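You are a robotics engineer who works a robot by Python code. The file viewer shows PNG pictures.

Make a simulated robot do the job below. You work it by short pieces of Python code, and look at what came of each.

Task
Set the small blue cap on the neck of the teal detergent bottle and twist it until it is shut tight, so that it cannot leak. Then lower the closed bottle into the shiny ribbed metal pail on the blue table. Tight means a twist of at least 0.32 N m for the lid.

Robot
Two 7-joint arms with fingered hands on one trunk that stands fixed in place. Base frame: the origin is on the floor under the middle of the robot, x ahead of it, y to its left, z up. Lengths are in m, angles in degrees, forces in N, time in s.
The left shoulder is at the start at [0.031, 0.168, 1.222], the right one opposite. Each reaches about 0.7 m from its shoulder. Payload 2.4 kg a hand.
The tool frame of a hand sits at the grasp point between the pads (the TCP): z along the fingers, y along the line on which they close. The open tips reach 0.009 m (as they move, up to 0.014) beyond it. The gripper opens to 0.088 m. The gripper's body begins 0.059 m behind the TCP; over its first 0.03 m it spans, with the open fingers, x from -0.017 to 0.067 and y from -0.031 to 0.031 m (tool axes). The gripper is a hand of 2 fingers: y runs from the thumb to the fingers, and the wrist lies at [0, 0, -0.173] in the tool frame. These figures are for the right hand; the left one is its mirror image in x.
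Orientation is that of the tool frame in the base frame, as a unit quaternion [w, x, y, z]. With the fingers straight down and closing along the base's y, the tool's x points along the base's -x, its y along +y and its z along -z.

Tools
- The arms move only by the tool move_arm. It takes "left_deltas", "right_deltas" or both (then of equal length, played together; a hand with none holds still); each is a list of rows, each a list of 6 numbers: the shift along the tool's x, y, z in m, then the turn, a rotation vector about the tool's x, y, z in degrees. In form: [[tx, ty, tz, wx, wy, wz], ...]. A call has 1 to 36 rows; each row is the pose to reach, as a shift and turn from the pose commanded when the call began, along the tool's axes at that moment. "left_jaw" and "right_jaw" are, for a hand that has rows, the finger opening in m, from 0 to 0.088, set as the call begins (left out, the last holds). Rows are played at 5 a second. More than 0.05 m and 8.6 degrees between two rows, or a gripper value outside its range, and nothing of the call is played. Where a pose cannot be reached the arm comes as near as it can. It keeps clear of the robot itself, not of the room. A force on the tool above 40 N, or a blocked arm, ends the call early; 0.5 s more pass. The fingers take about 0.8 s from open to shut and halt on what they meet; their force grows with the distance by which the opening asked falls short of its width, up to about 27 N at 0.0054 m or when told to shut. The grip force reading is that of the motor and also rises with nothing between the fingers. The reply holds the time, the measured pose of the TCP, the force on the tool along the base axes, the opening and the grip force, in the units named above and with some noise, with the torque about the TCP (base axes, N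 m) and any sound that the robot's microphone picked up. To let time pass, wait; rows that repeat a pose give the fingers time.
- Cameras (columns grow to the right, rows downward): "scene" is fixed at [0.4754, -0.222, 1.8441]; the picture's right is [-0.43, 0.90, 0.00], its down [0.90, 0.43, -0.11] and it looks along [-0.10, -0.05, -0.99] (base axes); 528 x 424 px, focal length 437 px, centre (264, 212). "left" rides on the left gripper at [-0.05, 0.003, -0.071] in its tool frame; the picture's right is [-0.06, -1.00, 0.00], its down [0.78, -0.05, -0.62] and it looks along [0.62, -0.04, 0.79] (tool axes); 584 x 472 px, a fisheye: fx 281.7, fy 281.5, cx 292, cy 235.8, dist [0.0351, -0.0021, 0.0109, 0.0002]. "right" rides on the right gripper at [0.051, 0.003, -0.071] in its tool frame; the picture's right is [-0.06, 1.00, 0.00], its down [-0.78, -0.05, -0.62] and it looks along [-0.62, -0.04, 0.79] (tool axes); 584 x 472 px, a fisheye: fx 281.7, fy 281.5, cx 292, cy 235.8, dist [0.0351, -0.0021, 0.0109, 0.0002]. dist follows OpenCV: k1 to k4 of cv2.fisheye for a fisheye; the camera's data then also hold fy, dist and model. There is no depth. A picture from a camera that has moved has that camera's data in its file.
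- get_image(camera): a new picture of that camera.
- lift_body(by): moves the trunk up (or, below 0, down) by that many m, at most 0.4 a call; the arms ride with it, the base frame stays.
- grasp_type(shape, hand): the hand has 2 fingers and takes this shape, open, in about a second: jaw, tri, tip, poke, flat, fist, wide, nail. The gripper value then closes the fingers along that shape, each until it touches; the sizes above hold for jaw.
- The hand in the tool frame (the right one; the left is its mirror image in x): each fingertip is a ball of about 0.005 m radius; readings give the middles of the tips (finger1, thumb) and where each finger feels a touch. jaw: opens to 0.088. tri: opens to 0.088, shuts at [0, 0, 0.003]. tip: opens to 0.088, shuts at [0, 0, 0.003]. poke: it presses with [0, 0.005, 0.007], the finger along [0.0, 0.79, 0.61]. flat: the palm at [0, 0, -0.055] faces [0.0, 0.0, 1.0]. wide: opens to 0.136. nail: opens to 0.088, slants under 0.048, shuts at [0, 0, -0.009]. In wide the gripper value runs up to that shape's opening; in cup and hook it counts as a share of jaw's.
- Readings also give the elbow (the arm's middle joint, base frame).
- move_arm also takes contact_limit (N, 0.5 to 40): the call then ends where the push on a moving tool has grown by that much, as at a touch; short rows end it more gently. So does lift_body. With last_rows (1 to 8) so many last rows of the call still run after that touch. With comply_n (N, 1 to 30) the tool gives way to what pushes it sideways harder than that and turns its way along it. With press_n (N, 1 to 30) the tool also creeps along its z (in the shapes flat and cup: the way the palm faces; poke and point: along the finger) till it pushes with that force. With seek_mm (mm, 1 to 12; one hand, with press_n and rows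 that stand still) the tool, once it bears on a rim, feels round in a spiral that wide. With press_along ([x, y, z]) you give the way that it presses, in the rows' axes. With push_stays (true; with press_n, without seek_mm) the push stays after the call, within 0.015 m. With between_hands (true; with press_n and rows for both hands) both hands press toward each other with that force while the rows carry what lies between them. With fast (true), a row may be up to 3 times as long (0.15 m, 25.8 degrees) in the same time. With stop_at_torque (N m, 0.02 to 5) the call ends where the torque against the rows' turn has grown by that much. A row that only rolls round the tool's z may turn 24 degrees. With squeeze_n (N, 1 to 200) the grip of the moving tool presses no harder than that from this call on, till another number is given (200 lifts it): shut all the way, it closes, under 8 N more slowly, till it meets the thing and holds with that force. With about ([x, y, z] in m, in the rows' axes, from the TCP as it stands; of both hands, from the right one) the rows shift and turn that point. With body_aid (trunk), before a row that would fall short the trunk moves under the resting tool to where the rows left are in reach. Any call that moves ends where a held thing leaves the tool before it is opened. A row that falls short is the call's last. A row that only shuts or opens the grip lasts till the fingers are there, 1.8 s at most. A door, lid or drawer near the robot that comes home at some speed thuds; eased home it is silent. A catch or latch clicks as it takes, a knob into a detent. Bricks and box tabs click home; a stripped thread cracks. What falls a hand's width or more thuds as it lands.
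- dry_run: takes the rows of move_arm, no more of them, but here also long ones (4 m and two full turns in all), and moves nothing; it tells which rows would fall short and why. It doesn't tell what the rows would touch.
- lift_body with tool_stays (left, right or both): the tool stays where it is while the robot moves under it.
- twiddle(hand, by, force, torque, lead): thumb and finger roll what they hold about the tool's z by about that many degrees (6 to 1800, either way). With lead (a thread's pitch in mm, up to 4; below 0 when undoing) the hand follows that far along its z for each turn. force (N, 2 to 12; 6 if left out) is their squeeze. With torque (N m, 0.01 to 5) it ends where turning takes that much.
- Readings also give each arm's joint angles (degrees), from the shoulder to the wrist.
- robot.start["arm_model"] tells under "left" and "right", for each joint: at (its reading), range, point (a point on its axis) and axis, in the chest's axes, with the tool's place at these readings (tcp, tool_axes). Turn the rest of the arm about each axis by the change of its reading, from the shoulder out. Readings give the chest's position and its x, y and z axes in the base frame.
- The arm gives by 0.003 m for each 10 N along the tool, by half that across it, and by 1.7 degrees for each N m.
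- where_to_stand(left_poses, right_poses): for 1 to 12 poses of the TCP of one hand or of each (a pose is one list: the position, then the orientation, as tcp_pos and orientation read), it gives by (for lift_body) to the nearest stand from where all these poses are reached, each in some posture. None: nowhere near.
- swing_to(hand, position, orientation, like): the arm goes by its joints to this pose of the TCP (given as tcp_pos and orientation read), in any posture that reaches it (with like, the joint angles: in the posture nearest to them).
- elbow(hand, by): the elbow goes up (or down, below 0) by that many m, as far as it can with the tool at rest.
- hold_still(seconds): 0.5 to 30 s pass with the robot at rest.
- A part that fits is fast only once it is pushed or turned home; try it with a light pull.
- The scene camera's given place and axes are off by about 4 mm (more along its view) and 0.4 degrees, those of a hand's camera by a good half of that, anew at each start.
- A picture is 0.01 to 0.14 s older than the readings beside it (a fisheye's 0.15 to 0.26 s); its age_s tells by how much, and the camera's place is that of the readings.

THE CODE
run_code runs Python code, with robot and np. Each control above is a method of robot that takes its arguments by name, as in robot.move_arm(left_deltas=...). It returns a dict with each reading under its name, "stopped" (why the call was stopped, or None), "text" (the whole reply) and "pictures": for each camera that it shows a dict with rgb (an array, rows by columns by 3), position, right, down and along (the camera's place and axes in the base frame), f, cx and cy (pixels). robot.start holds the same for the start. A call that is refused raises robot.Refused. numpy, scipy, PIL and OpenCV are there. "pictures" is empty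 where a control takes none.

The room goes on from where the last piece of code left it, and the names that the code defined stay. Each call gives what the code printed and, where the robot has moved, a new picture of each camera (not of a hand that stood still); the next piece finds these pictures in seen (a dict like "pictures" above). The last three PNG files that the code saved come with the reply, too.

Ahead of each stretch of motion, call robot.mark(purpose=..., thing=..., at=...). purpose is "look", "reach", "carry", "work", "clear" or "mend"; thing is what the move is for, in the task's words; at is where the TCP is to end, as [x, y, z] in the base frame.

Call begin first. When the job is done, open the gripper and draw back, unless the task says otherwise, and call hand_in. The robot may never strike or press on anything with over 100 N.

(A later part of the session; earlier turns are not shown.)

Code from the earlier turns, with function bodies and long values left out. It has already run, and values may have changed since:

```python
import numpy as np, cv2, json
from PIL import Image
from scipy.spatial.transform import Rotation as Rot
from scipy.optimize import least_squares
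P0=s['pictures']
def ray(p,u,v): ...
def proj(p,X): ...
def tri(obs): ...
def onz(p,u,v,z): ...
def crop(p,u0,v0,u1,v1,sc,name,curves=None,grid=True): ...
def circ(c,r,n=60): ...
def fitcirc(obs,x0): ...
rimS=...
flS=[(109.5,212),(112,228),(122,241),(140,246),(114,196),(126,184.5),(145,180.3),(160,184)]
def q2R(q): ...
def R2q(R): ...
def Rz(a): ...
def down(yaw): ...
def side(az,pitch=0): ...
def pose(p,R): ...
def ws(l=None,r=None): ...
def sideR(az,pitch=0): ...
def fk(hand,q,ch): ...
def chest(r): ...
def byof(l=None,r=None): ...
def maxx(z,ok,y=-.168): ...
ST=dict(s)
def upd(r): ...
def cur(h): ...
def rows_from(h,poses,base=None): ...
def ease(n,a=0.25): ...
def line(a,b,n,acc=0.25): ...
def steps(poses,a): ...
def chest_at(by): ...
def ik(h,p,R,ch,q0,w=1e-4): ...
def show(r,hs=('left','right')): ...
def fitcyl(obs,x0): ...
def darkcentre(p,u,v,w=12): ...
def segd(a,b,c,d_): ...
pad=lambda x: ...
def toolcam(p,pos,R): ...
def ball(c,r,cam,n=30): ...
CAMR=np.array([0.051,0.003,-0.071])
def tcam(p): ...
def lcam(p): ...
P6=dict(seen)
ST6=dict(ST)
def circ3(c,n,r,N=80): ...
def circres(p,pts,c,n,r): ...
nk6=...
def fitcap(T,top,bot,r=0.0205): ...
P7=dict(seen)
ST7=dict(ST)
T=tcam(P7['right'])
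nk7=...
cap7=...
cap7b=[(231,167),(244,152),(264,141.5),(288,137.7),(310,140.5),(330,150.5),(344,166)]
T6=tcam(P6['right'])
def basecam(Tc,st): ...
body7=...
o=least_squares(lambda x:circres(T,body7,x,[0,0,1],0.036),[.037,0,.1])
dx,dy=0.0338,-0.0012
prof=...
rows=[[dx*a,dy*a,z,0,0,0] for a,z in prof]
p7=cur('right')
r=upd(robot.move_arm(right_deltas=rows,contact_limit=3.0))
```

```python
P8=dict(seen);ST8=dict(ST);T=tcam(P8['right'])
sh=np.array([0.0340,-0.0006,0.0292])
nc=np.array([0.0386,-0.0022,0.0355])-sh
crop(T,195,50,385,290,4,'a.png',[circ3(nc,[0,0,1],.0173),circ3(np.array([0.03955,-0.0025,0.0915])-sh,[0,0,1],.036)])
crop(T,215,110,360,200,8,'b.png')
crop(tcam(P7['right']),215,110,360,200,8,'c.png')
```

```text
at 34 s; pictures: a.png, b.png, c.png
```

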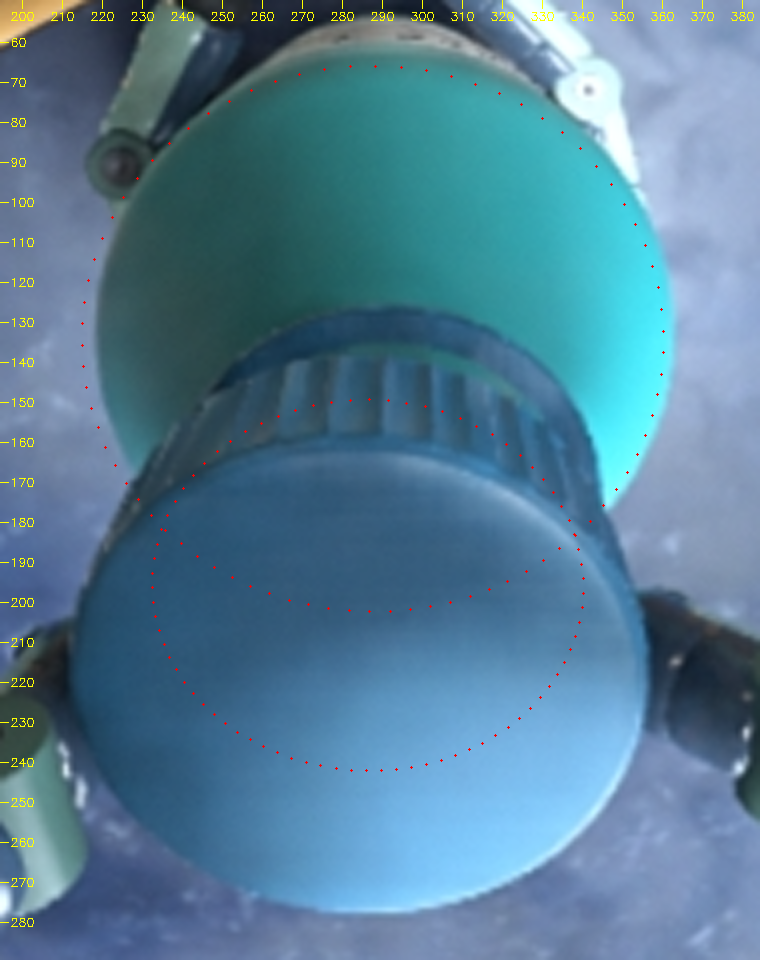

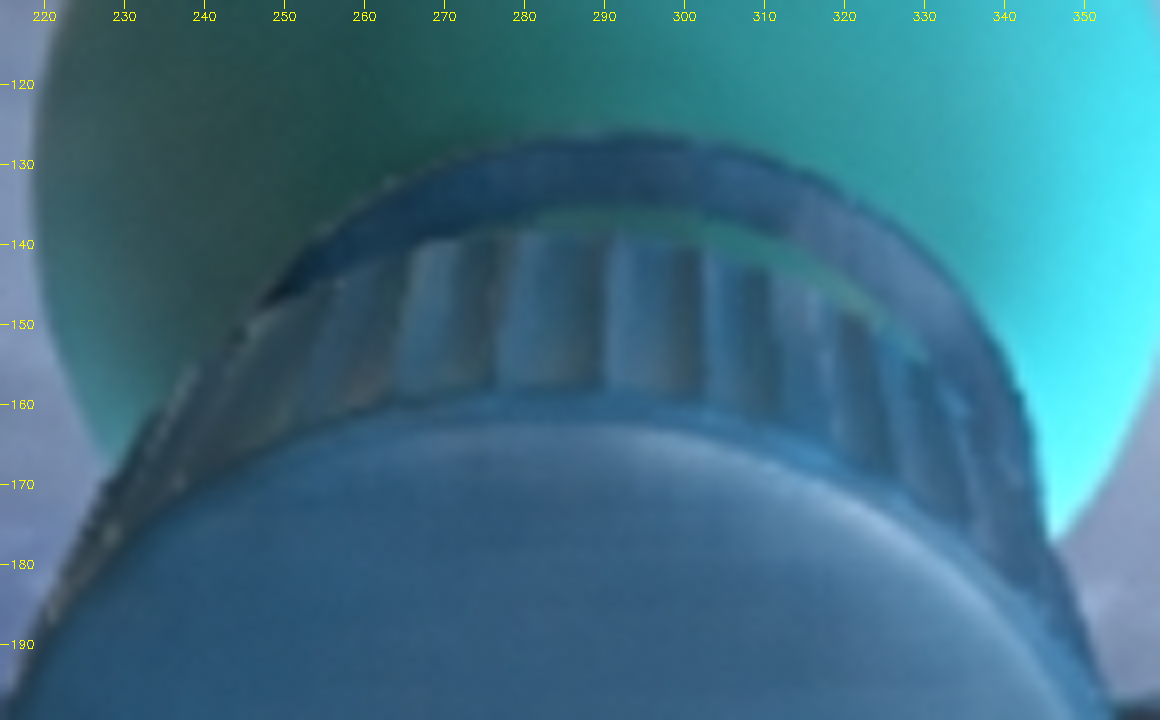

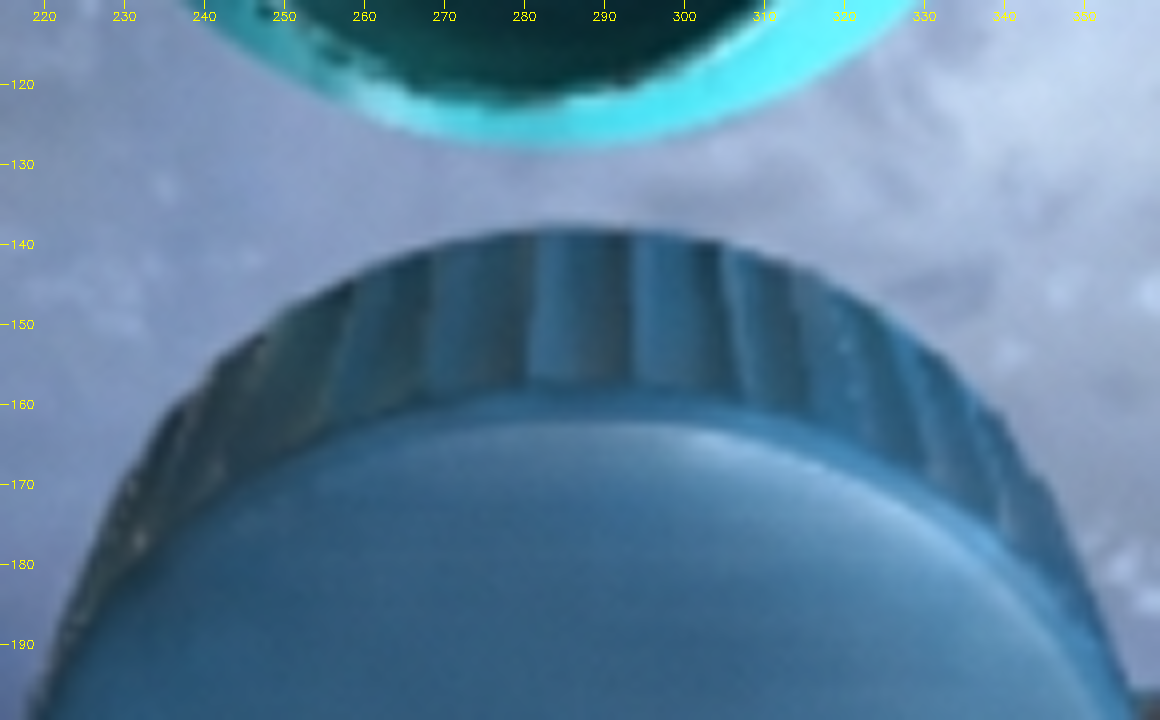

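```python
ringO6=[(45,74),(57,70.5),(70,75),(80,86),(87,102),(88.5,117),(85,131),(77,140),(68,142)]
ringI6=[(55,77),(68,82),(77,94),(82,110),(82.5,122),(79,133)]
N6=least_squares(lambda x:circres(P6['right'],nk6,x,[0,0,1],0.0173),[.486,0,.95]).x;print(N6)
for nm,pts in(('outer',ringO6),('inner',ringI6)):
    o=least_squares(lambda x:circres(P6['right'],pts,np.array([N6[0],N6[1],x[0]]),[0,0,1],x[1]),[.93,.018]);print(nm,o.x,N6[2]-o.x[0],o.fun.std())
ringO7=[(246,41),(256,33.5),(268,28.3),(283,26.5),(298,29),(312,37),(323,50),(328.5,65),(329,78)]
ringO8=[(248,146.5),(256,137.5),(268,130.5),(280,127),(293,125.7),(306,127.3),(318,132),(330,140.5),(339,152),(343.5,164),(345,175)]
ringI8=[(270,139),(282,135.7),(293,134.7),(304,136),(315,140),(324,146.5),(331,154)]
T7=tcam(P7['right'])
for rr in(0.0185,0.019,0.0195,0.020):
    print(rr,least_squares(lambda x:circres(T7,ringO7,x,[0,0,1],rr),[.037,0,.05]).x.round(4),least_squares(lambda x:circres(T,ringO8,x,[0,0,1],rr),[.005,0,.025]).x.round(4))
print(least_squares(lambda x:circres(T,ringI8,x,[0,0,1],.0173),[.005,0,.025]).x.round(4))
cap8=[(u-2.6,v+0.7) for u,v in cap7];cap8b=[(u-2.3,v+0.7) for u,v in cap7b]
fc=fitcap(T,cap8,cap8b,0.0202);print(fc)
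body8=[(226,164),(220,148),(218.7,130),(221,112),(229,94),(242,78),(348,94),(358,110),(363,132),(361,150),(355,165),(346,176)]
o=least_squares(lambda x:circres(T,body8,x,[0,0,1],0.036),[.005,0,.06]);print(o.x,o.fun.std())
crop(T,195,50,385,290,4,'a.png',[circ3(fc[0][:3],[0,0,1],.0202),circ3(fc[0][:3]+[0,0,.016],[0,0,1],.0202)])
```

```text
[ 0.48764346 -0.00197609  0.95245774]
outer [0.93627677 0.02021541] 0.016180968344398194 0.41532856303940763
inner [0.93911437 0.01825984] 0.013343371569923712 1.0109621281921883
0.0185 [ 0.0399 -0.0018  0.0435] [0.0074 0.0003 0.017 ]
0.019 [ 0.0396 -0.0019  0.0466] [0.0062 0.0002 0.0193]
0.0195 [ 0.0393 -0.002   0.0497] [0.005  0.0001 0.0217]
0.02 [ 0.039  -0.0022  0.0527] [0.0039 0.     0.0241]
[ 0.0041 -0.      0.0218]
(array([ 0.0047, -0.0018, -0.0078, -0.001 , -0.0001,  0.0162]), array([-0.1, -0. ]), np.float64(0.63))
[ 0.00649062 -0.00056796  0.06288727] 1.0073168773207748
at 34 s; pictures: a.png
```

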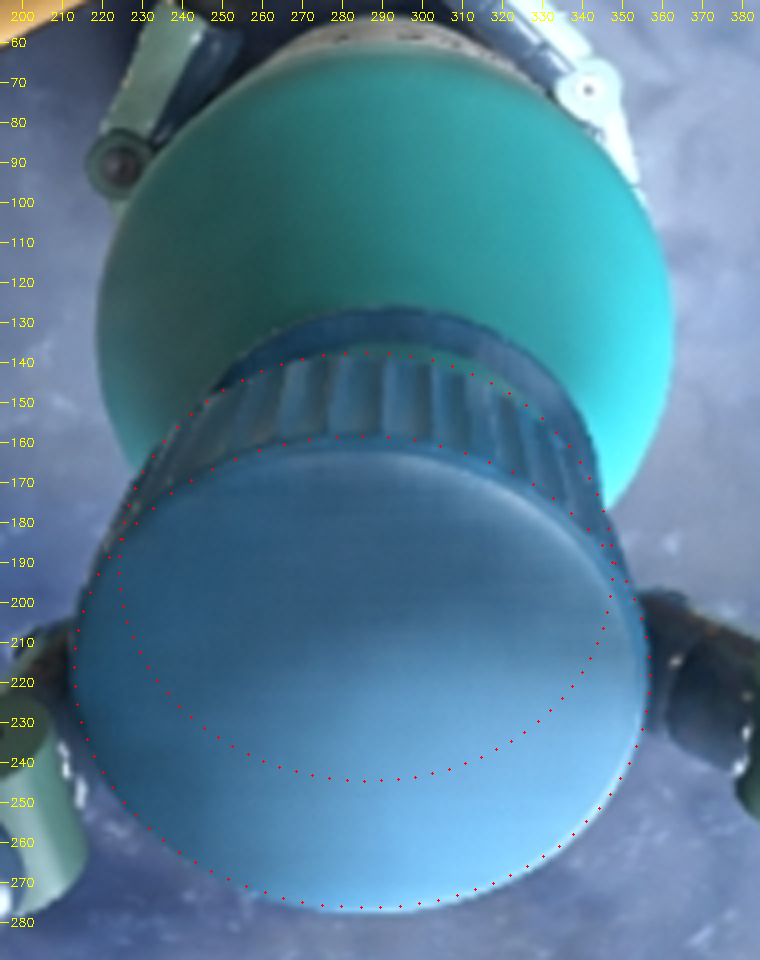

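```python
dx,dy=-0.0007,0.0019
rows=[[dx*.4,dy*.4,-0.0008,0,0,0],[dx,dy,-0.0008,0,0,0]]+[[dx,dy,z,0,0,0] for z in(0.0,0.0015,0.003,0.0045,0.006,0.0075,0.009,0.0105,0.012,0.0135,0.015)]
p8=cur('right')
r=upd(robot.move_arm(right_deltas=rows,contact_limit=3.5));print(r['text'])
print(p8[1].T@(cur('right')[0]-p8[0]))
T=tcam(r['pictures']['right']);crop(T,195,50,385,290,4,'a.png')
```

```text
clock: 37.1
left_tcp_pos: [0.4916, -0.0114, 0.8196]
left_orientation: [0.628, 0.326, 0.627, -0.326]
left_wrist_force: [-0.8, -0.2, -2.7]
left_torque: [0.02, -0.08, 0.02]
left_gripper_width: 0.0613
left_finger_force: 23.6
left_shape: jaw
left_fingertips: [[-0.0001, 0.0364, 0.0033], [0.0001, -0.0379, 0.0022]]
left_touch: [[0.0, 0.0368, -0.0032], [0.0008, -0.0363, -0.0158]]
left_joint angles: [60.4, 30.5, -97.4, 74.5, 61.1, 30.9, 92.5]
left_elbow: [0.2428, 0.2806, 0.9592]
right_tcp_pos: [0.4888, -0.0038, 0.9483]
right_orientation: [0.001, 0.513, 0.858, 0.0]
right_wrist_force: [0.4, -0.1, 2.3]
right_torque: [0.01, -0.02, 0.01]
right_gripper_width: 0.034
right_finger_force: 8.0
right_shape: jaw
right_fingertips: [[-0.0001, 0.0197, 0.0027], [0.0002, -0.0242, 0.0025]]
right_touch: [[0.0017, 0.017, 0.003], [0.0016, -0.0218, 0.0029]]
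right_joint angles: [95.6, 10.5, -85.7, 64.5, -92.0, 93.8, -154.4]
right_elbow: [0.3153, -0.1906, 1.1066]
right joints allow a turn about the tool's z of: [330.0, -10.0]
trunk travel left (down, up): [-0.334, 0.516]
chest position: [0.0286, 0.0002, 1.1047]
chest axes: [[0.9951, 0.0, -0.0991], [0.0, 1.0, -0.0005], [0.0991, 0.0005, 0.9951]]
stopped in row 11 (right hand): the force on the tool changed by as much as was asked; the commanded pose now lies on the row's line, as far along as the tool got
[-0.00041795  0.00100759  0.00850177]
Traceback (most recent call last):
  File "code30", line 7, in <module>
    T=tcam(r['pictures']['right']);crop(T,195,50,385,290,4,'a.png')
           ~~~~~~~~~~~~~^^^^^^^^^
KeyError: 'right'
at 37 s; pictures: scene, right, left
```

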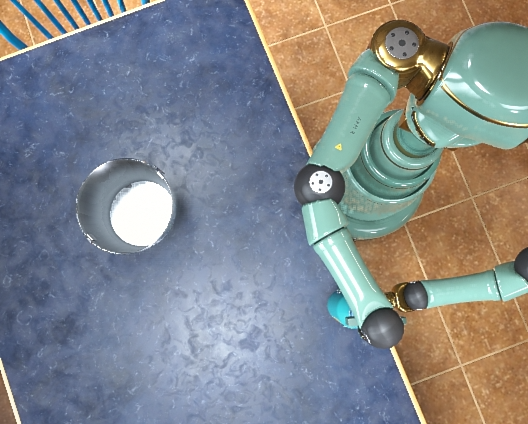

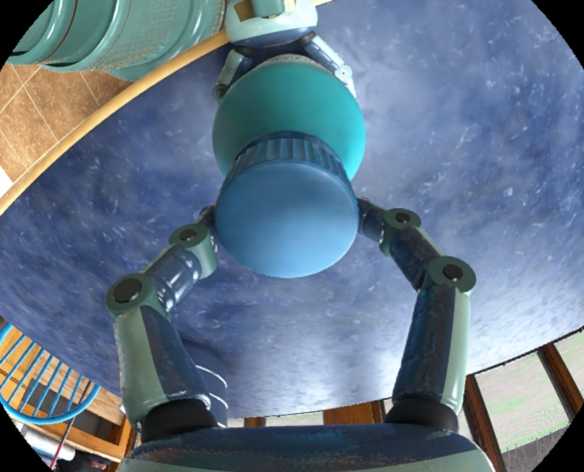

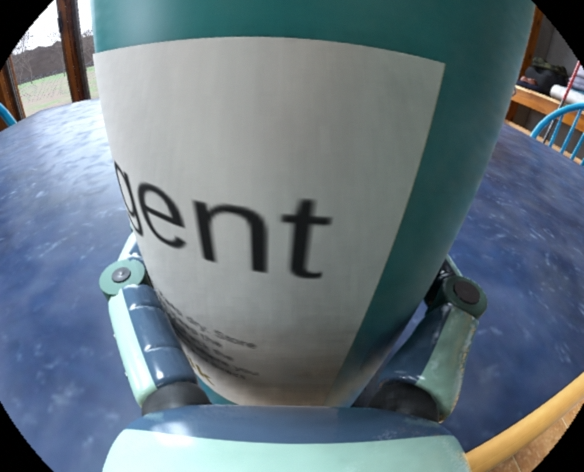

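```python
P9=dict(seen);ST9=dict(ST);T=tcam(P9['right'])
cap9=[(u-0.3,v+0.8) for u,v in cap7];cap9b=[(u-.2,v+0.8) for u,v in cap7b]
fc=fitcap(T,cap9,cap9b,0.0202);print(fc)
crop(T,195,110,385,290,5,'a.png',[circ3(fc[0][:3],[0,0,1],.0202),circ3(fc[0][:3]+[0,0,.016],[0,0,1],.0202),circ3(fc[0][:3]+[0,0,.0235],[0,0,1],.020)])
rows=[[0,0,0,0,0,float(a)] for a in 300*ease(36,0.02)]
print(np.diff([0]+[x[5] for x in rows]).max())
try: print(robot.dry_run(right_deltas=rows,about=[0.0045,-0.001,0])['text'])
except Exception as e: print(e)
```

```text
(array([ 0.0046, -0.0011, -0.0078, -0.0016,  0.0049,  0.0162]), array([-0.1,  0.3]), np.float64(0.63))
8.503401360544274
every row is in reach
right fingertips at the last pose, as now bent (base frame): [[0.491, 0.019, 0.945], [0.49, -0.025, 0.944]]
at 37 s; pictures: scene, a.png
```

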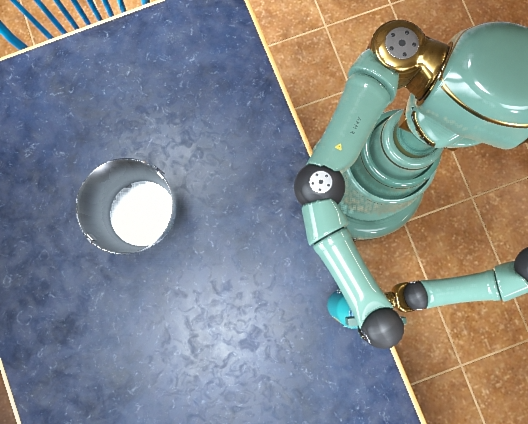

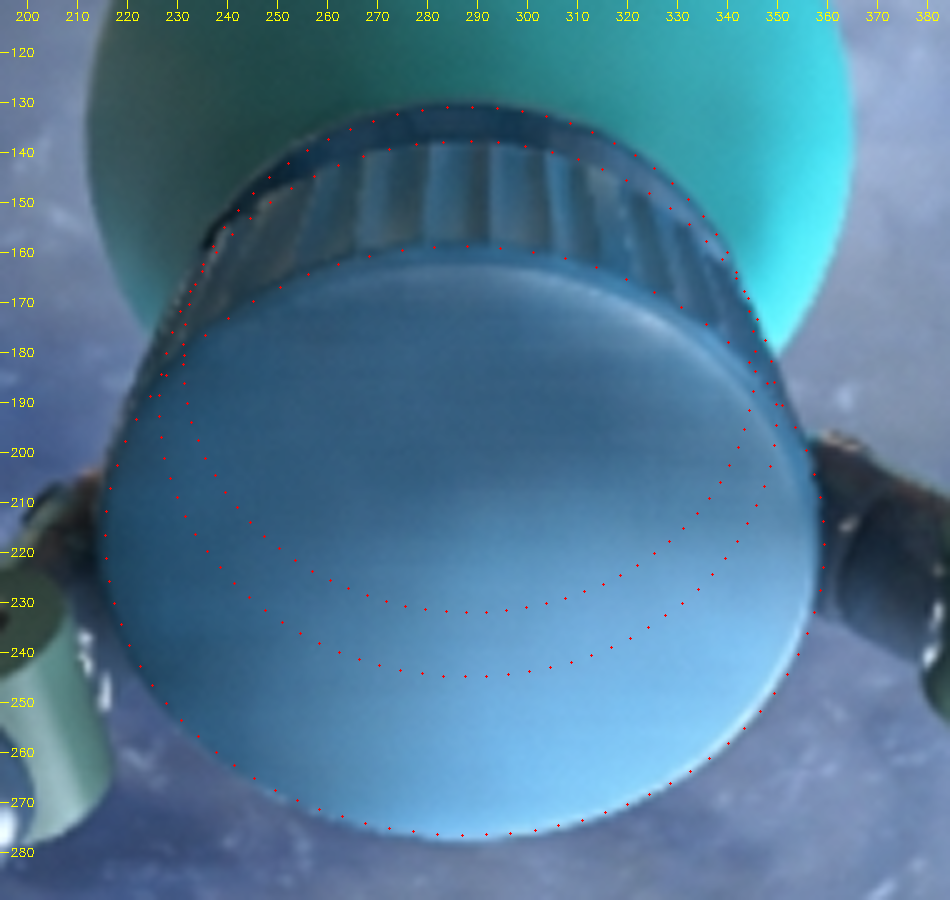

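```python
ABT=[0.0042,-0.0014,0.0]
robot.mark(purpose='work',thing='small blue cap: twist it shut',at=[0.487,-0.002,0.944])
p9=cur('right');j0=ST['right_joint angles'][6]
r=upd(robot.move_arm(right_deltas=rows,about=ABT,press_n=3,stop_at_torque=0.2,squeeze_n=12));print(r['text'])
print(cur('right')[0]-p9[0],ST['right_joint angles'][6]-j0)
```

```text
clock: 44.0
left_tcp_pos: [0.4908, -0.0118, 0.8205]
left_orientation: [0.625, 0.329, 0.626, -0.33]
left_wrist_force: [0.7, 0.0, -3.1]
left_torque: [-0.06, -0.04, -0.1]
left_gripper_width: 0.0608
left_finger_force: 24.1
left_shape: jaw
left_fingertips: [[-0.0001, 0.0364, 0.0033], [0.0001, -0.0379, 0.0022]]
left_touch: [[0.0003, 0.0372, -0.0047], [-0.0001, -0.0371, -0.017]]
left_joint angles: [61.1, 30.4, -98.3, 74.2, 60.3, 31.5, 94.0]
left_elbow: [0.2458, 0.2796, 0.9597]
right_tcp_pos: [0.4889, 0.0024, 0.9451]
right_orientation: [0.0, -0.347, 0.938, -0.002]
right_wrist_force: [-0.4, -0.7, 0.9]
right_torque: [-0.03, -0.03, 0.1]
right_gripper_width: 0.0329
right_finger_force: 12.1
right_shape: jaw
right_fingertips: [[-0.0001, 0.0197, 0.0027], [0.0002, -0.0242, 0.0025]]
right_touch: [[0.0001, 0.0175, 0.0032], [0.0006, -0.0209, 0.0038]]
right_joint angles: [93.7, 9.2, -82.8, 63.9, -95.0, 95.4, 103.7]
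right_elbow: [0.314, -0.1841, 1.0996]
right joints allow a turn about the tool's z of: [70.0, -270.0]
trunk travel left (down, up): [-0.334, 0.516]
chest position: [0.0289, 0.0003, 1.1047]
chest axes: [[0.9951, 0.0, -0.0994], [0.0, 1.0, -0.0005], [0.0994, 0.0005, 0.9951]]
stopped in row 32 (right hand): the torque grew by the amount asked; the commanded pose is now the measured one
[ 1.0e-04  6.2e-03 -3.2e-03] 258.1
at 44 s; pictures: scene, right, left
```

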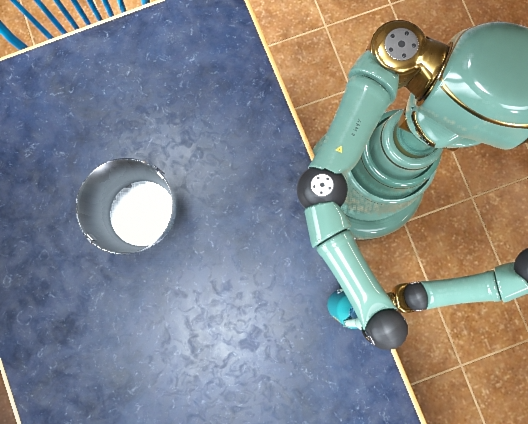

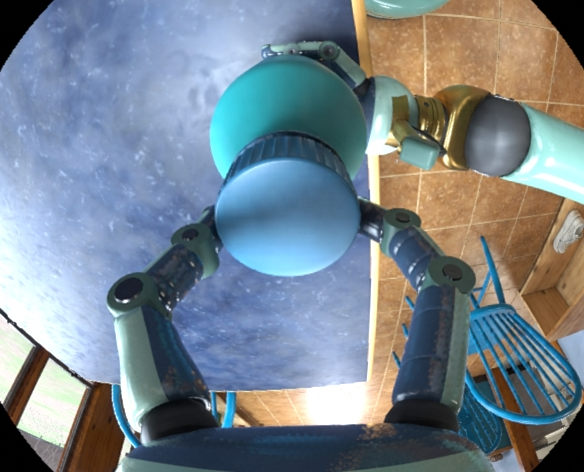

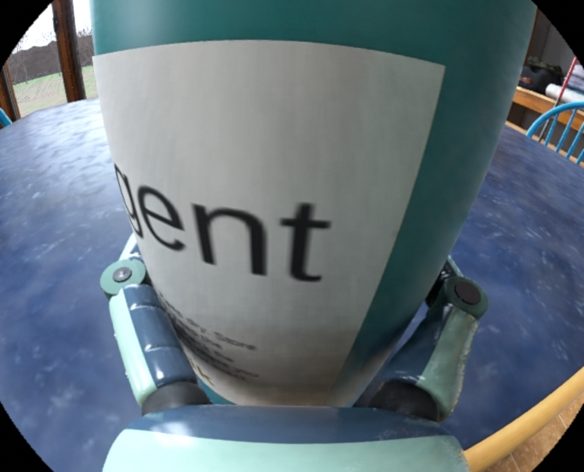

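```python
P10=dict(seen);ST10=dict(ST)
rows=[[0,0,0,0,0,0.]]+[[0,0,0,0,0,2.0*i] for i in range(1,28)]
j0=ST['right_joint angles'][6];p9=cur('right')
r=upd(robot.move_arm(right_deltas=rows,about=ABT,press_n=3,stop_at_torque=0.36,squeeze_n=22));print(r['text'])
print(cur('right')[0]-p9[0],ST['right_joint angles'][6]-j0)
```

```text
clock: 48.0
left_tcp_pos: [0.4918, -0.013, 0.8198]
left_orientation: [0.622, 0.335, 0.622, -0.337]
left_wrist_force: [-0.8, -0.1, -4.0]
left_torque: [-0.02, -0.03, -0.34]
left_gripper_width: 0.0608
left_finger_force: 23.9
left_shape: jaw
left_fingertips: [[-0.0005, 0.0345, 0.0029], [-0.0002, -0.0391, 0.0011]]
left_touch: [[-0.0006, 0.0359, -0.0038], [-0.0002, -0.0378, -0.0172]]
left_joint angles: [62.1, 30.2, -99.7, 73.5, 59.0, 32.5, 96.2]
left_elbow: [0.2497, 0.2813, 0.9637]
right_tcp_pos: [0.4885, 0.0016, 0.9441]
right_orientation: [0.0, -0.243, 0.97, -0.004]
right_wrist_force: [0.6, 0.3, 1.4]
right_torque: [0.04, -0.01, 0.36]
right_gripper_width: 0.0325
right_finger_force: 22.1
right_shape: jaw
right_fingertips: [[-0.0002, 0.019, 0.0026], [0.0004, -0.0222, 0.0019]]
right_touch: [[0.0, 0.0165, 0.0033], [0.0012, -0.0196, 0.002]]
right_joint angles: [93.6, 9.1, -82.6, 63.8, -95.3, 95.6, 116.2]
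right_elbow: [0.314, -0.1841, 1.0996]
right joints allow a turn about the tool's z of: [60.0, -280.0]
trunk travel left (down, up): [-0.334, 0.516]
chest position: [0.029, 0.0002, 1.1047]
chest axes: [[0.995, -0.0001, -0.0994], [0.0, 1.0, -0.0005], [0.0994, 0.0005, 0.995]]
stopped in row 9 (right hand): the torque grew by the amount asked; the commanded pose is now the measured one
[-0.0004 -0.0008 -0.001 ] 12.5
at 48 s; pictures: scene, right, left
```

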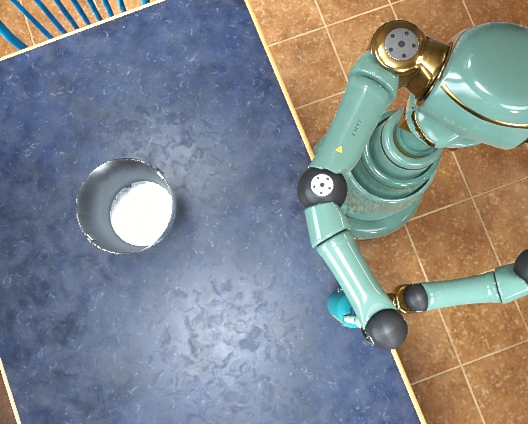

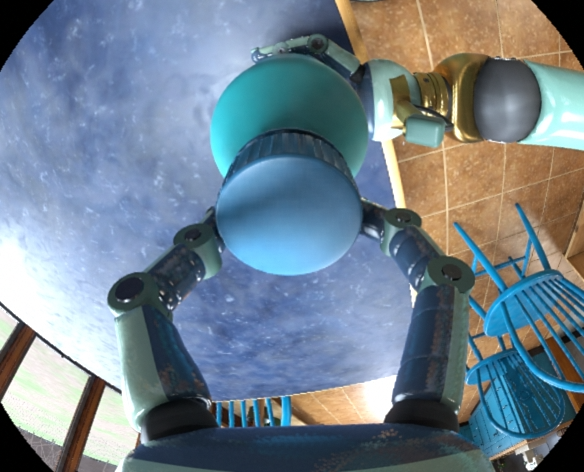

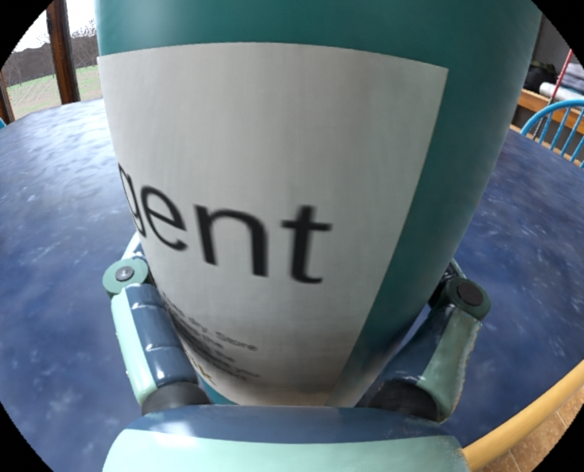

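```python
P11=dict(seen);ST11=dict(ST);T=tcam(P11['right'])
cap11=[(288.8+(u-287.5)*1.018,215+(v-217.3)*1.01) for u,v in cap7];cap11b=[(288.8+(u-287.5)*1.018,215+(v-217.3)*1.01) for u,v in cap7b]
fc=fitcap(T,cap11,cap11b,0.0202);print(fc)
crop(T,195,110,385,290,5,'a.png',[circ3(fc[0][:3],[0,0,1],.0202),circ3(fc[0][:3]+[0,0,.016],[0,0,1],.0202)])
Image.fromarray(np.vstack([crop(tcam(P['right']),215,120,365,180,7,None) for P in(P9,P10,P11)])).save('b.png')
p,R=cur('right');print(p+R@fc[0][:3], R[:,0])
# pail again, with the table at 0.75
crop(P11['scene'],60,140,200,270,6,'c.png',[circ([0.4945,-0.555,0.887],0.107),circ([0.4957,-0.5565,0.7423],0.0845)])
for z in(0.887,0.897):
    X=np.array([onz(P0['scene'],u,v,z) for u,v in rimS]);o=least_squares(lambda x:np.hypot(X[:,0]-x[0],X[:,1]-x[1])-x[2],[.5,-.55,.1]);print(z,o.x)
X=np.array([onz(P0['scene'],u,v,0.753) for u,v in flS]);o=least_squares(lambda x:np.hypot(X[:,0]-x[0],X[:,1]-x[1])-x[2],[.5,-.55,.1]);print(o.x)
```

```text
(array([ 0.0059, -0.0006, -0.0085,  0.0185,  0.0103,  0.0157]), array([1.1, 0.6]), np.float64(0.63))
[ 0.48356314 -0.00164463  0.95261585] [-0.88189787 -0.4714365   0.00194407]
0.887 [ 0.49568441 -0.55464496  0.10577147]
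0.897 [ 0.49547248 -0.55116941  0.10466634]
[ 0.49581132 -0.5503538   0.08413738]
at 48 s; pictures: a.png, b.png, c.png
```

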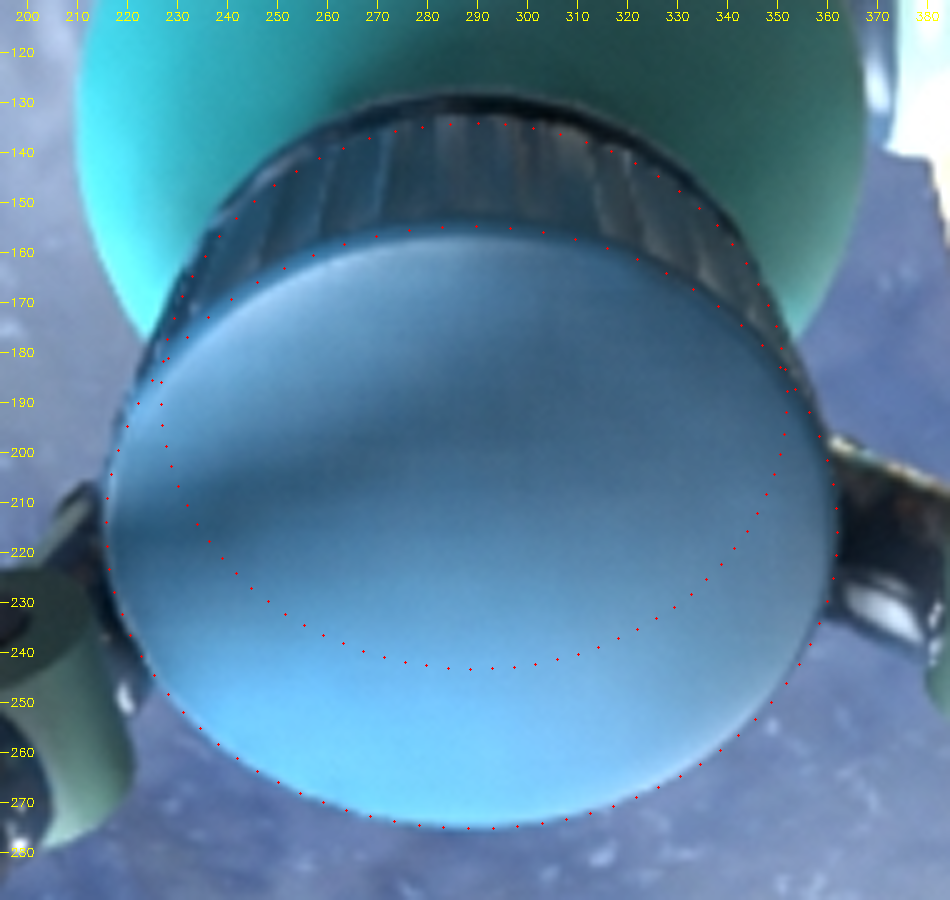

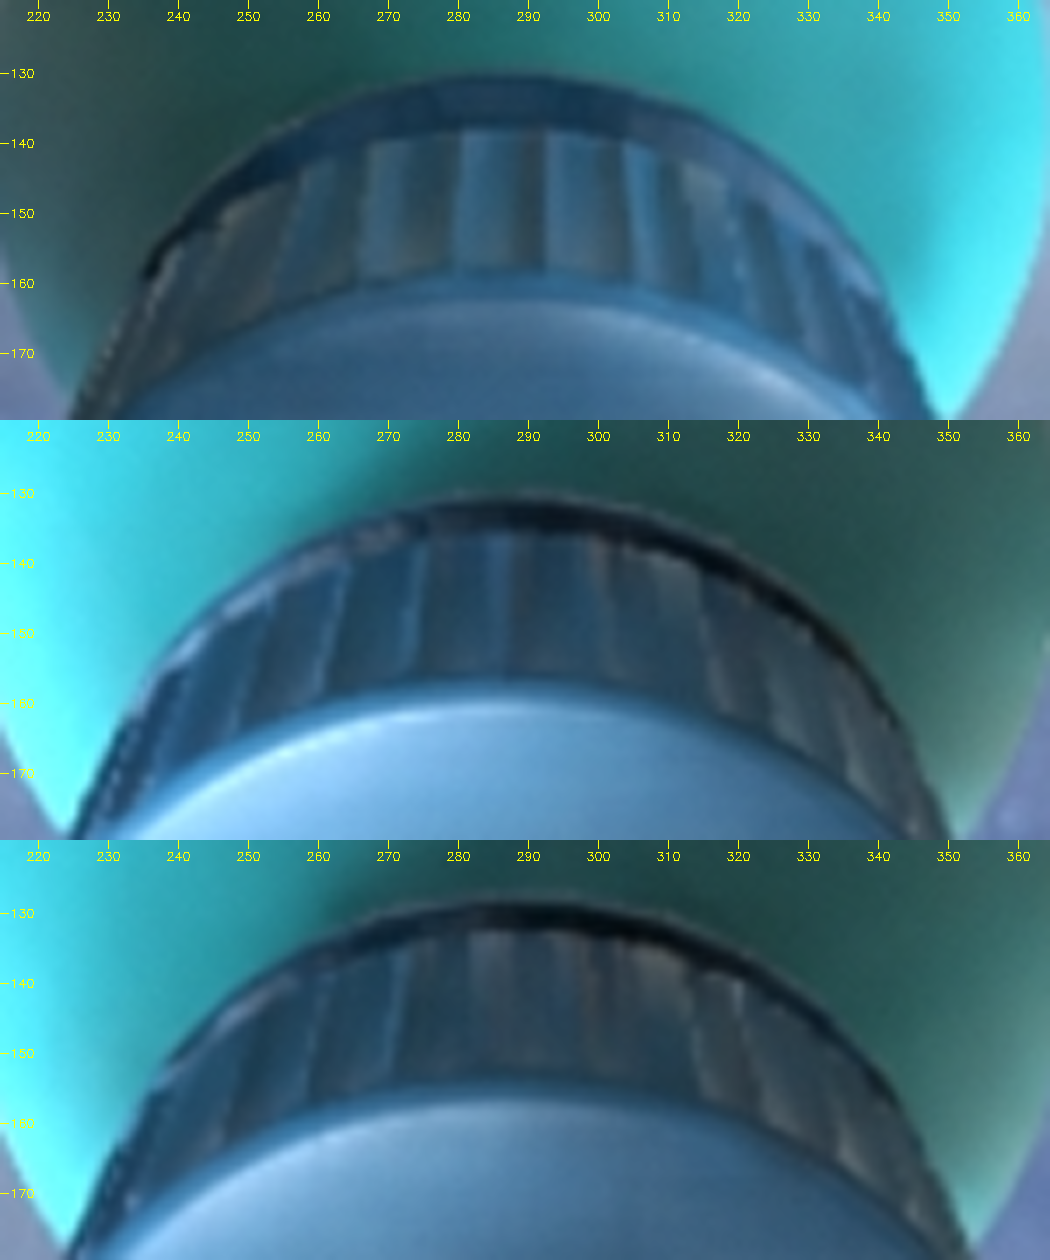

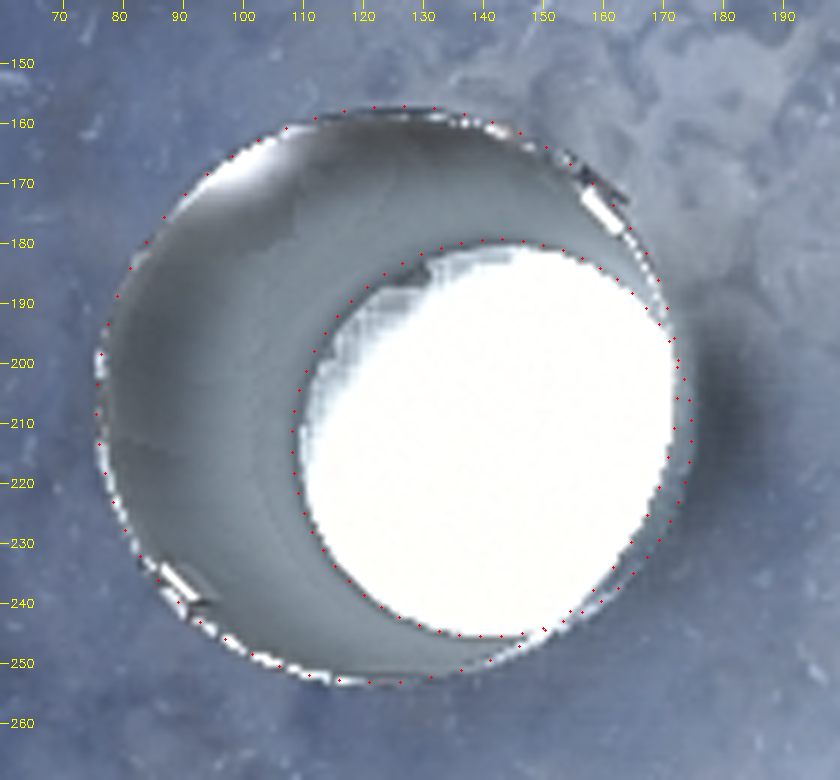

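```python
u=ease(8,0.3)
rows=[[0.]*6]+[[0.0068*float(a),0,0.0002*float(a),0,-45*float(a),0] for a in u]
print(np.abs(np.diff([x[4] for x in rows])).max())
t=robot.dry_run(right_deltas=rows)['text'];print(t)
p,R=cur('right');Rn=R@Rot.from_euler('y',-45,degrees=True).as_matrix();print(Rn[:,2])
q=ST['right_joint angles'];ch=chest(ST)
for pp,RR in[(p,Rn),(p+[0,-.1,.12],Rz(-12)@Rn),(np.array([.49,-.33,1.12]),Rz(-45)@Rn),(np.array([.495,-.551,1.12]),Rz(-68)@Rn),(np.array([.495,-.551,.947]),Rz(-68)@Rn)]:
    q,e=ik('right',pp,RR,ch,q);print(q.round(),round(e,4),fk('right',q,ch)[2][3].round(3))
if t.startswith('every row'):
    robot.mark(purpose='reach',thing='closed bottle, by its cap, with a tilted hand',at=[0.483,-0.001,0.944])
    r=upd(robot.move_arm(right_deltas=rows,right_jaw=0.056));print(r['text'])
```

```text
8.035714285714286
every row is in reach
right fingertips at the last pose, as now bent (base frame): [[0.475, 0.015, 0.942], [0.493, -0.021, 0.943]]
[ 0.62497063  0.32786861 -0.70845882]
[  77.   31.  -75.  107. -136.   67.  138.] 0.0 [ 0.28  -0.283  1.034]
[  90.   44.  -65.  112. -120.   81.  137.] 0.0 [ 0.257 -0.335  1.095]
[  95.   65.  -60.   99. -119.   89.  134.] 0.0 [ 0.183 -0.399  1.118]
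[ 102.   62.  -62.   53. -128.   77.  113.] 0.0 [ 0.19  -0.394  1.133]
[  76.   70.  -69.   63. -125.   53.  132.] 0.0 [ 0.158 -0.411  1.075]
clock: 51.0
left_tcp_pos: [0.4922, -0.0133, 0.8195]
left_orientation: [0.624, 0.332, 0.624, -0.333]
left_wrist_force: [0.4, -0.5, -4.4]
left_torque: [-0.02, -0.01, 0.04]
left_gripper_width: 0.0608
left_finger_force: 24.1
left_shape: jaw
left_fingertips: [[-0.0005, 0.0345, 0.0029], [-0.0002, -0.0391, 0.0011]]
left_touch: [[-0.0001, 0.0364, -0.0039], [-0.0001, -0.0381, -0.0162]]
left_joint angles: [61.5, 30.2, -98.9, 73.7, 59.7, 32.0, 95.1]
left_elbow: [0.2479, 0.2777, 0.9619]
right_tcp_pos: [0.4812, -0.0002, 0.9454]
right_orientation: [0.374, -0.219, 0.897, 0.087]
right_wrist_force: [0.0, 0.3, -0.2]
right_torque: [-0.04, 0.0, 0.01]
right_gripper_width: 0.057
right_finger_force: 0.0
right_shape: jaw
right_fingertips: [[-0.0009, 0.0346, 0.0034], [0.0, -0.0321, 0.0029]]
right_joint angles: [82.8, 33.1, -82.5, 110.0, -135.9, 65.5, 145.2]
right_elbow: [0.282, -0.2948, 1.056]
right joints allow a turn about the tool's z of: [70.0, -360.0]
trunk travel left (down, up): [-0.334, 0.516]
chest position: [0.0286, -0.0003, 1.1047]
chest axes: [[0.9951, 0.0, -0.099], [0.0, 1.0, 0.0], [0.099, 0.0, 0.9951]]
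at 51 s; pictures: scene, right, left
```

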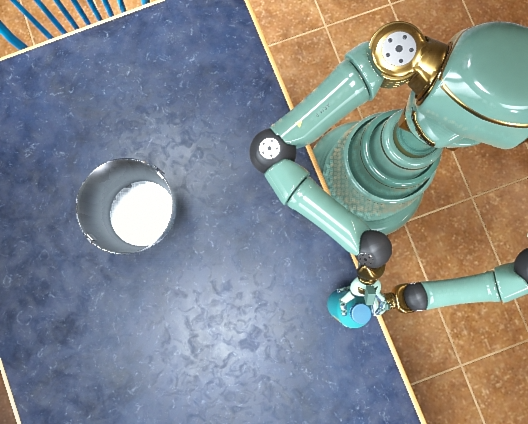

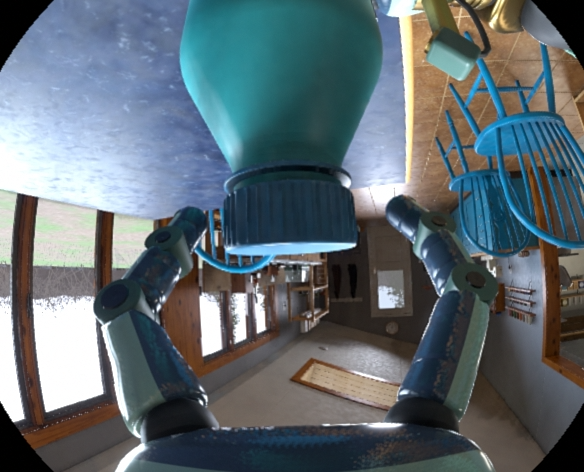

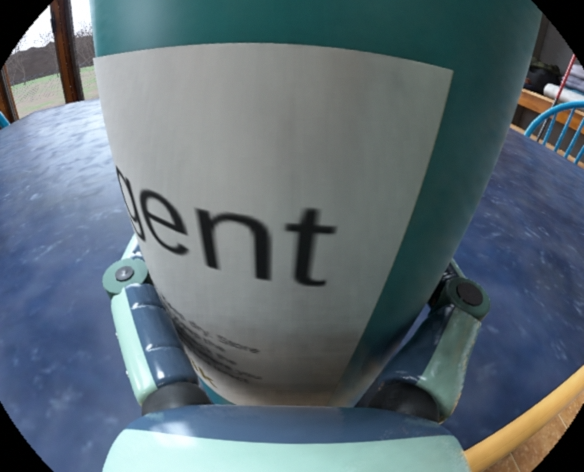

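```python
P12=dict(seen);ST12=dict(ST);T=tcam(P12['right'])
p,R=cur('right');up=R.T@np.array([0,0,1.]);print(up)
c0=np.array([0,0,0.0025])
crop(T,165,140,425,270,4,'a.png',[circ3(c0+up*0.010,up,.0202),circ3(c0-up*0.006,up,.0202)]+[ball(np.array(t),0.005,CAMR) for t in ST['right_fingertips']])
crop(P12['scene'],320,270,400,345,10,'b.png')
```

```text
[-0.70905136 -0.00773388 -0.70511442]
at 51 s; pictures: a.png, b.png
```

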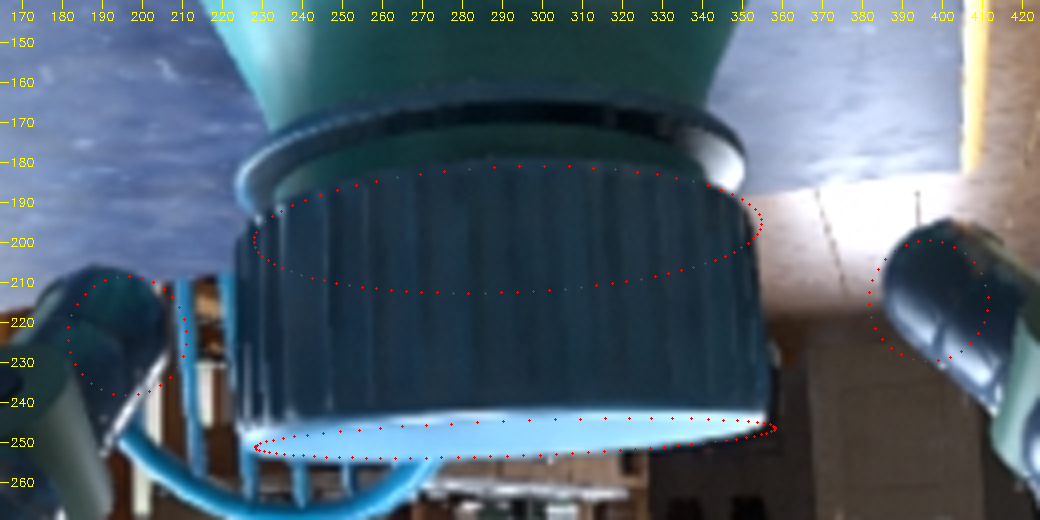

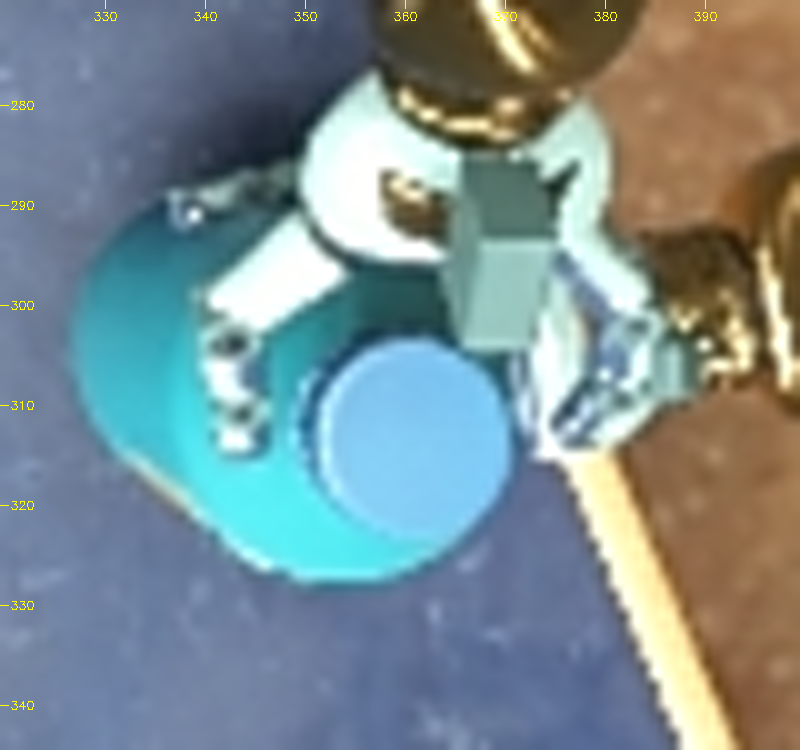

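```python
r=upd(robot.move_arm(right_deltas=[[0.]*6],right_jaw=0.0,squeeze_n=25));show(r,['right'])
if 0.028<r['right_gripper_width']<0.042 and r['right_finger_force']>12:
    u=np.r_[0,0,ease(8,0.4)];w=np.r_[np.zeros(5),ease(5,0.5)]
    L=[[0,0,-0.085*float(a),0,0,0] for a in u]
    p,R=cur('right');Rr=[[*map(float,R.T@np.array([0,0,0.025*a])),0,0,0] for a in w]
    t=robot.dry_run(left_deltas=L,right_deltas=Rr)['text'];print(t)
    if t.startswith('every row'):
        pl_,Rl_=cur('left')
        robot.mark(purpose='clear',thing='left hand lets go of the closed bottle as the right hand takes it up',at=[float(a) for a in pl_-0.085*Rl_[:,2]])
        r=upd(robot.move_arm(left_deltas=L,right_deltas=Rr,left_jaw=0.088));print(r['text'])
```

```text
stopped: None clock 53.1
right {'tcp_pos': [0.4814, -0.0001, 0.9452], 'orientation': [0.372, -0.219, 0.898, 0.088], 'wrist_force': [0.4, 0.5, 0.5], 'mean force': [-0.01, 0.21, -0.02], 'torque': [-0.01, 0.03, 0.0], 'gripper_width': 0.0317, 'finger_force': 25.1, 'shape': 'jaw', 'fingertips': [[0.0001, 0.0166, 0.0025], [0.0001, -0.0262, 0.0014]], 'touch': [[0.0003, 0.0149, 0.0035], [-0.0004, -0.0244, 0.0027]], 'joint angles': [82.8, 33.0, -82.5, 109.9, -135.9, 65.6, 145.2], 'elbow': [0.2789, -0.2895, 1.0556]}
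every row is in reach
left fingertips at the last pose, as now bent (base frame): [[0.474, 0.076, 0.82], [0.412, 0.035, 0.82]]
right fingertips at the last pose, as now bent (base frame): [[0.476, 0.013, 0.967], [0.495, -0.025, 0.968]]
clock: 56.4
left_tcp_pos: [0.4444, 0.0588, 0.8208]
left_orientation: [0.624, 0.331, 0.625, -0.333]
left_wrist_force: [0.1, 0.4, 0.1]
left_torque: [-0.02, -0.02, 0.01]
left_gripper_width: 0.0877
left_finger_force: 0.0
left_shape: jaw
left_fingertips: [[0.0001, 0.0498, 0.003], [0.0, -0.0491, 0.0037]]
left_joint angles: [59.1, 46.2, -100.1, 87.8, 56.5, 35.6, 94.1]
left_elbow: [0.2077, 0.3473, 0.9775]
right_tcp_pos: [0.4816, -0.0016, 0.9683]
right_orientation: [0.372, -0.219, 0.898, 0.088]
right_wrist_force: [0.0, -0.5, -3.3]
right_torque: [0.03, 0.0, -0.01]
right_gripper_width: 0.0316
right_finger_force: 25.0
right_shape: jaw
right_fingertips: [[0.0001, 0.0166, 0.0025], [0.0001, -0.0262, 0.0014]]
right_touch: [[-0.0005, 0.0153, 0.0029], [0.0, -0.0248, 0.0015]]
right_joint angles: [85.4, 33.0, -80.3, 110.3, -132.1, 67.9, 143.8]
right_elbow: [0.2849, -0.2898, 1.0692]
left joints allow a turn about the tool's z of: [350.0, -80.0]
right joints allow a turn about the tool's z of: [70.0, -360.0]
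trunk travel left (down, up): [-0.334, 0.516]
chest position: [0.0283, 0.0001, 1.1047]
chest axes: [[0.9951, 0.0, -0.0988], [0.0, 1.0, -0.0004], [0.0988, 0.0004, 0.9951]]
at 57 s; pictures: scene, right, left
```

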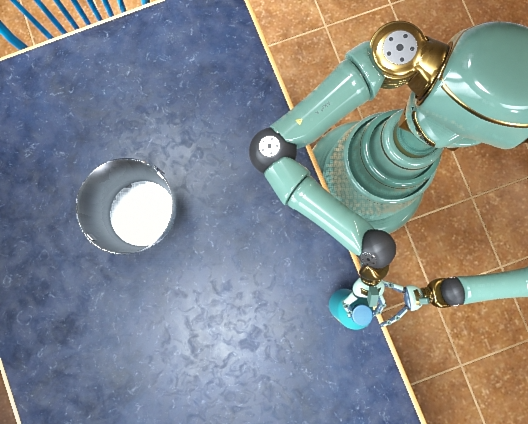

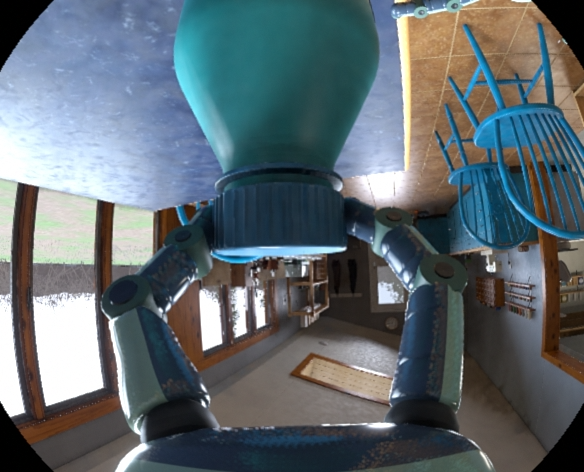

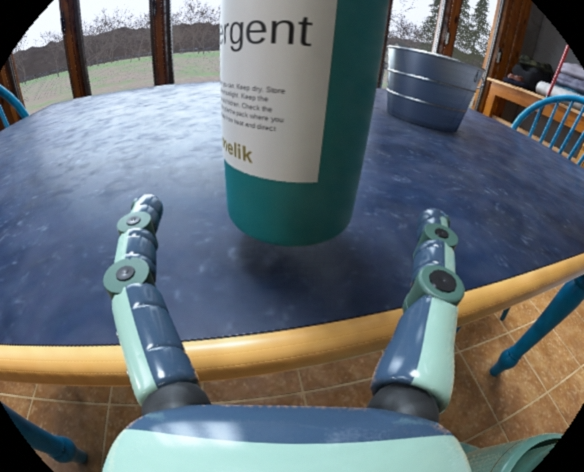

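```python
P13=dict(seen);ST13=dict(ST)
PL=np.array([0.4956,-0.551])
crop(P13['left'],370,30,510,145,8,'a.png',[circ([*PL,0.897],0.105),circ([*PL,0.75],0.085)])
AR=cur('right');N=26
u=ease(N,0.33);zz=np.r_[ease(15,0.4),np.ones(N-15)]
ZT=0.9452+0.185
end=np.array([PL[0]-0.002,PL[1]+0.004,ZT])
pr=[(np.array([*(AR[0][:2]+(end[:2]-AR[0][:2])*a),AR[0][2]+(ZT-AR[0][2])*b]),Rz(-66*a)@AR[1]) for a,b in zip(u,zz)]
print(steps(pr,AR))
print([(round(np.linalg.norm(p[:2]-PL)-0.107-0.038,3),round(p[2]-0.1952,3)) for p,R in pr])
Rr=rows_from('right',pr)
print(robot.dry_run(right_deltas=Rr)['text'])
print(robot.dry_run(right_deltas=Rr+rows_from('right',[(end-[0,0,z],pr[-1][1]) for z in(.05,.1,.15,.19)]))['text'])
```

```text
(np.float64(0.035596126630558715), np.float64(3.7887485648679773))
[(np.float64(0.403), np.float64(0.775)), (np.float64(0.397), np.float64(0.779)), (np.float64(0.388), np.float64(0.787)), (np.float64(0.375), np.float64(0.797)), (np.float64(0.359), np.float64(0.811)), (np.float64(0.339), np.float64(0.827)), (np.float64(0.315), np.float64(0.845)), (np.float64(0.288), np.float64(0.863)), (np.float64(0.257), np.float64(0.881)), (np.float64(0.226), np.float64(0.898)), (np.float64(0.194), np.float64(0.911)), (np.float64(0.163), np.float64(0.922)), (np.float64(0.132), np.float64(0.929)), (np.float64(0.1), np.float64(0.934)), (np.float64(0.069), np.float64(0.935)), (np.float64(0.038), np.float64(0.935)), (np.float64(0.006), np.float64(0.935)), (np.float64(-0.024), np.float64(0.935)), (np.float64(-0.052), np.float64(0.935)), (np.float64(-0.075), np.float64(0.935)), (np.float64(-0.095), np.float64(0.935)), (np.float64(-0.112), np.float64(0.935)), (np.float64(-0.125), np.float64(0.935)), (np.float64(-0.134), np.float64(0.935)), (np.float64(-0.139), np.float64(0.935)), (np.float64(-0.141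), np.float64(0.935))]
every row is in reach
right fingertips at the last pose, as now bent (base frame): [[0.506, -0.536, 1.129], [0.479, -0.569, 1.13]]
every row is in reach
right fingertips at the last pose, as now bent (base frame): [[0.507, -0.536, 0.939], [0.48, -0.569, 0.94]]
at 57 s; pictures: scene, a.png
```

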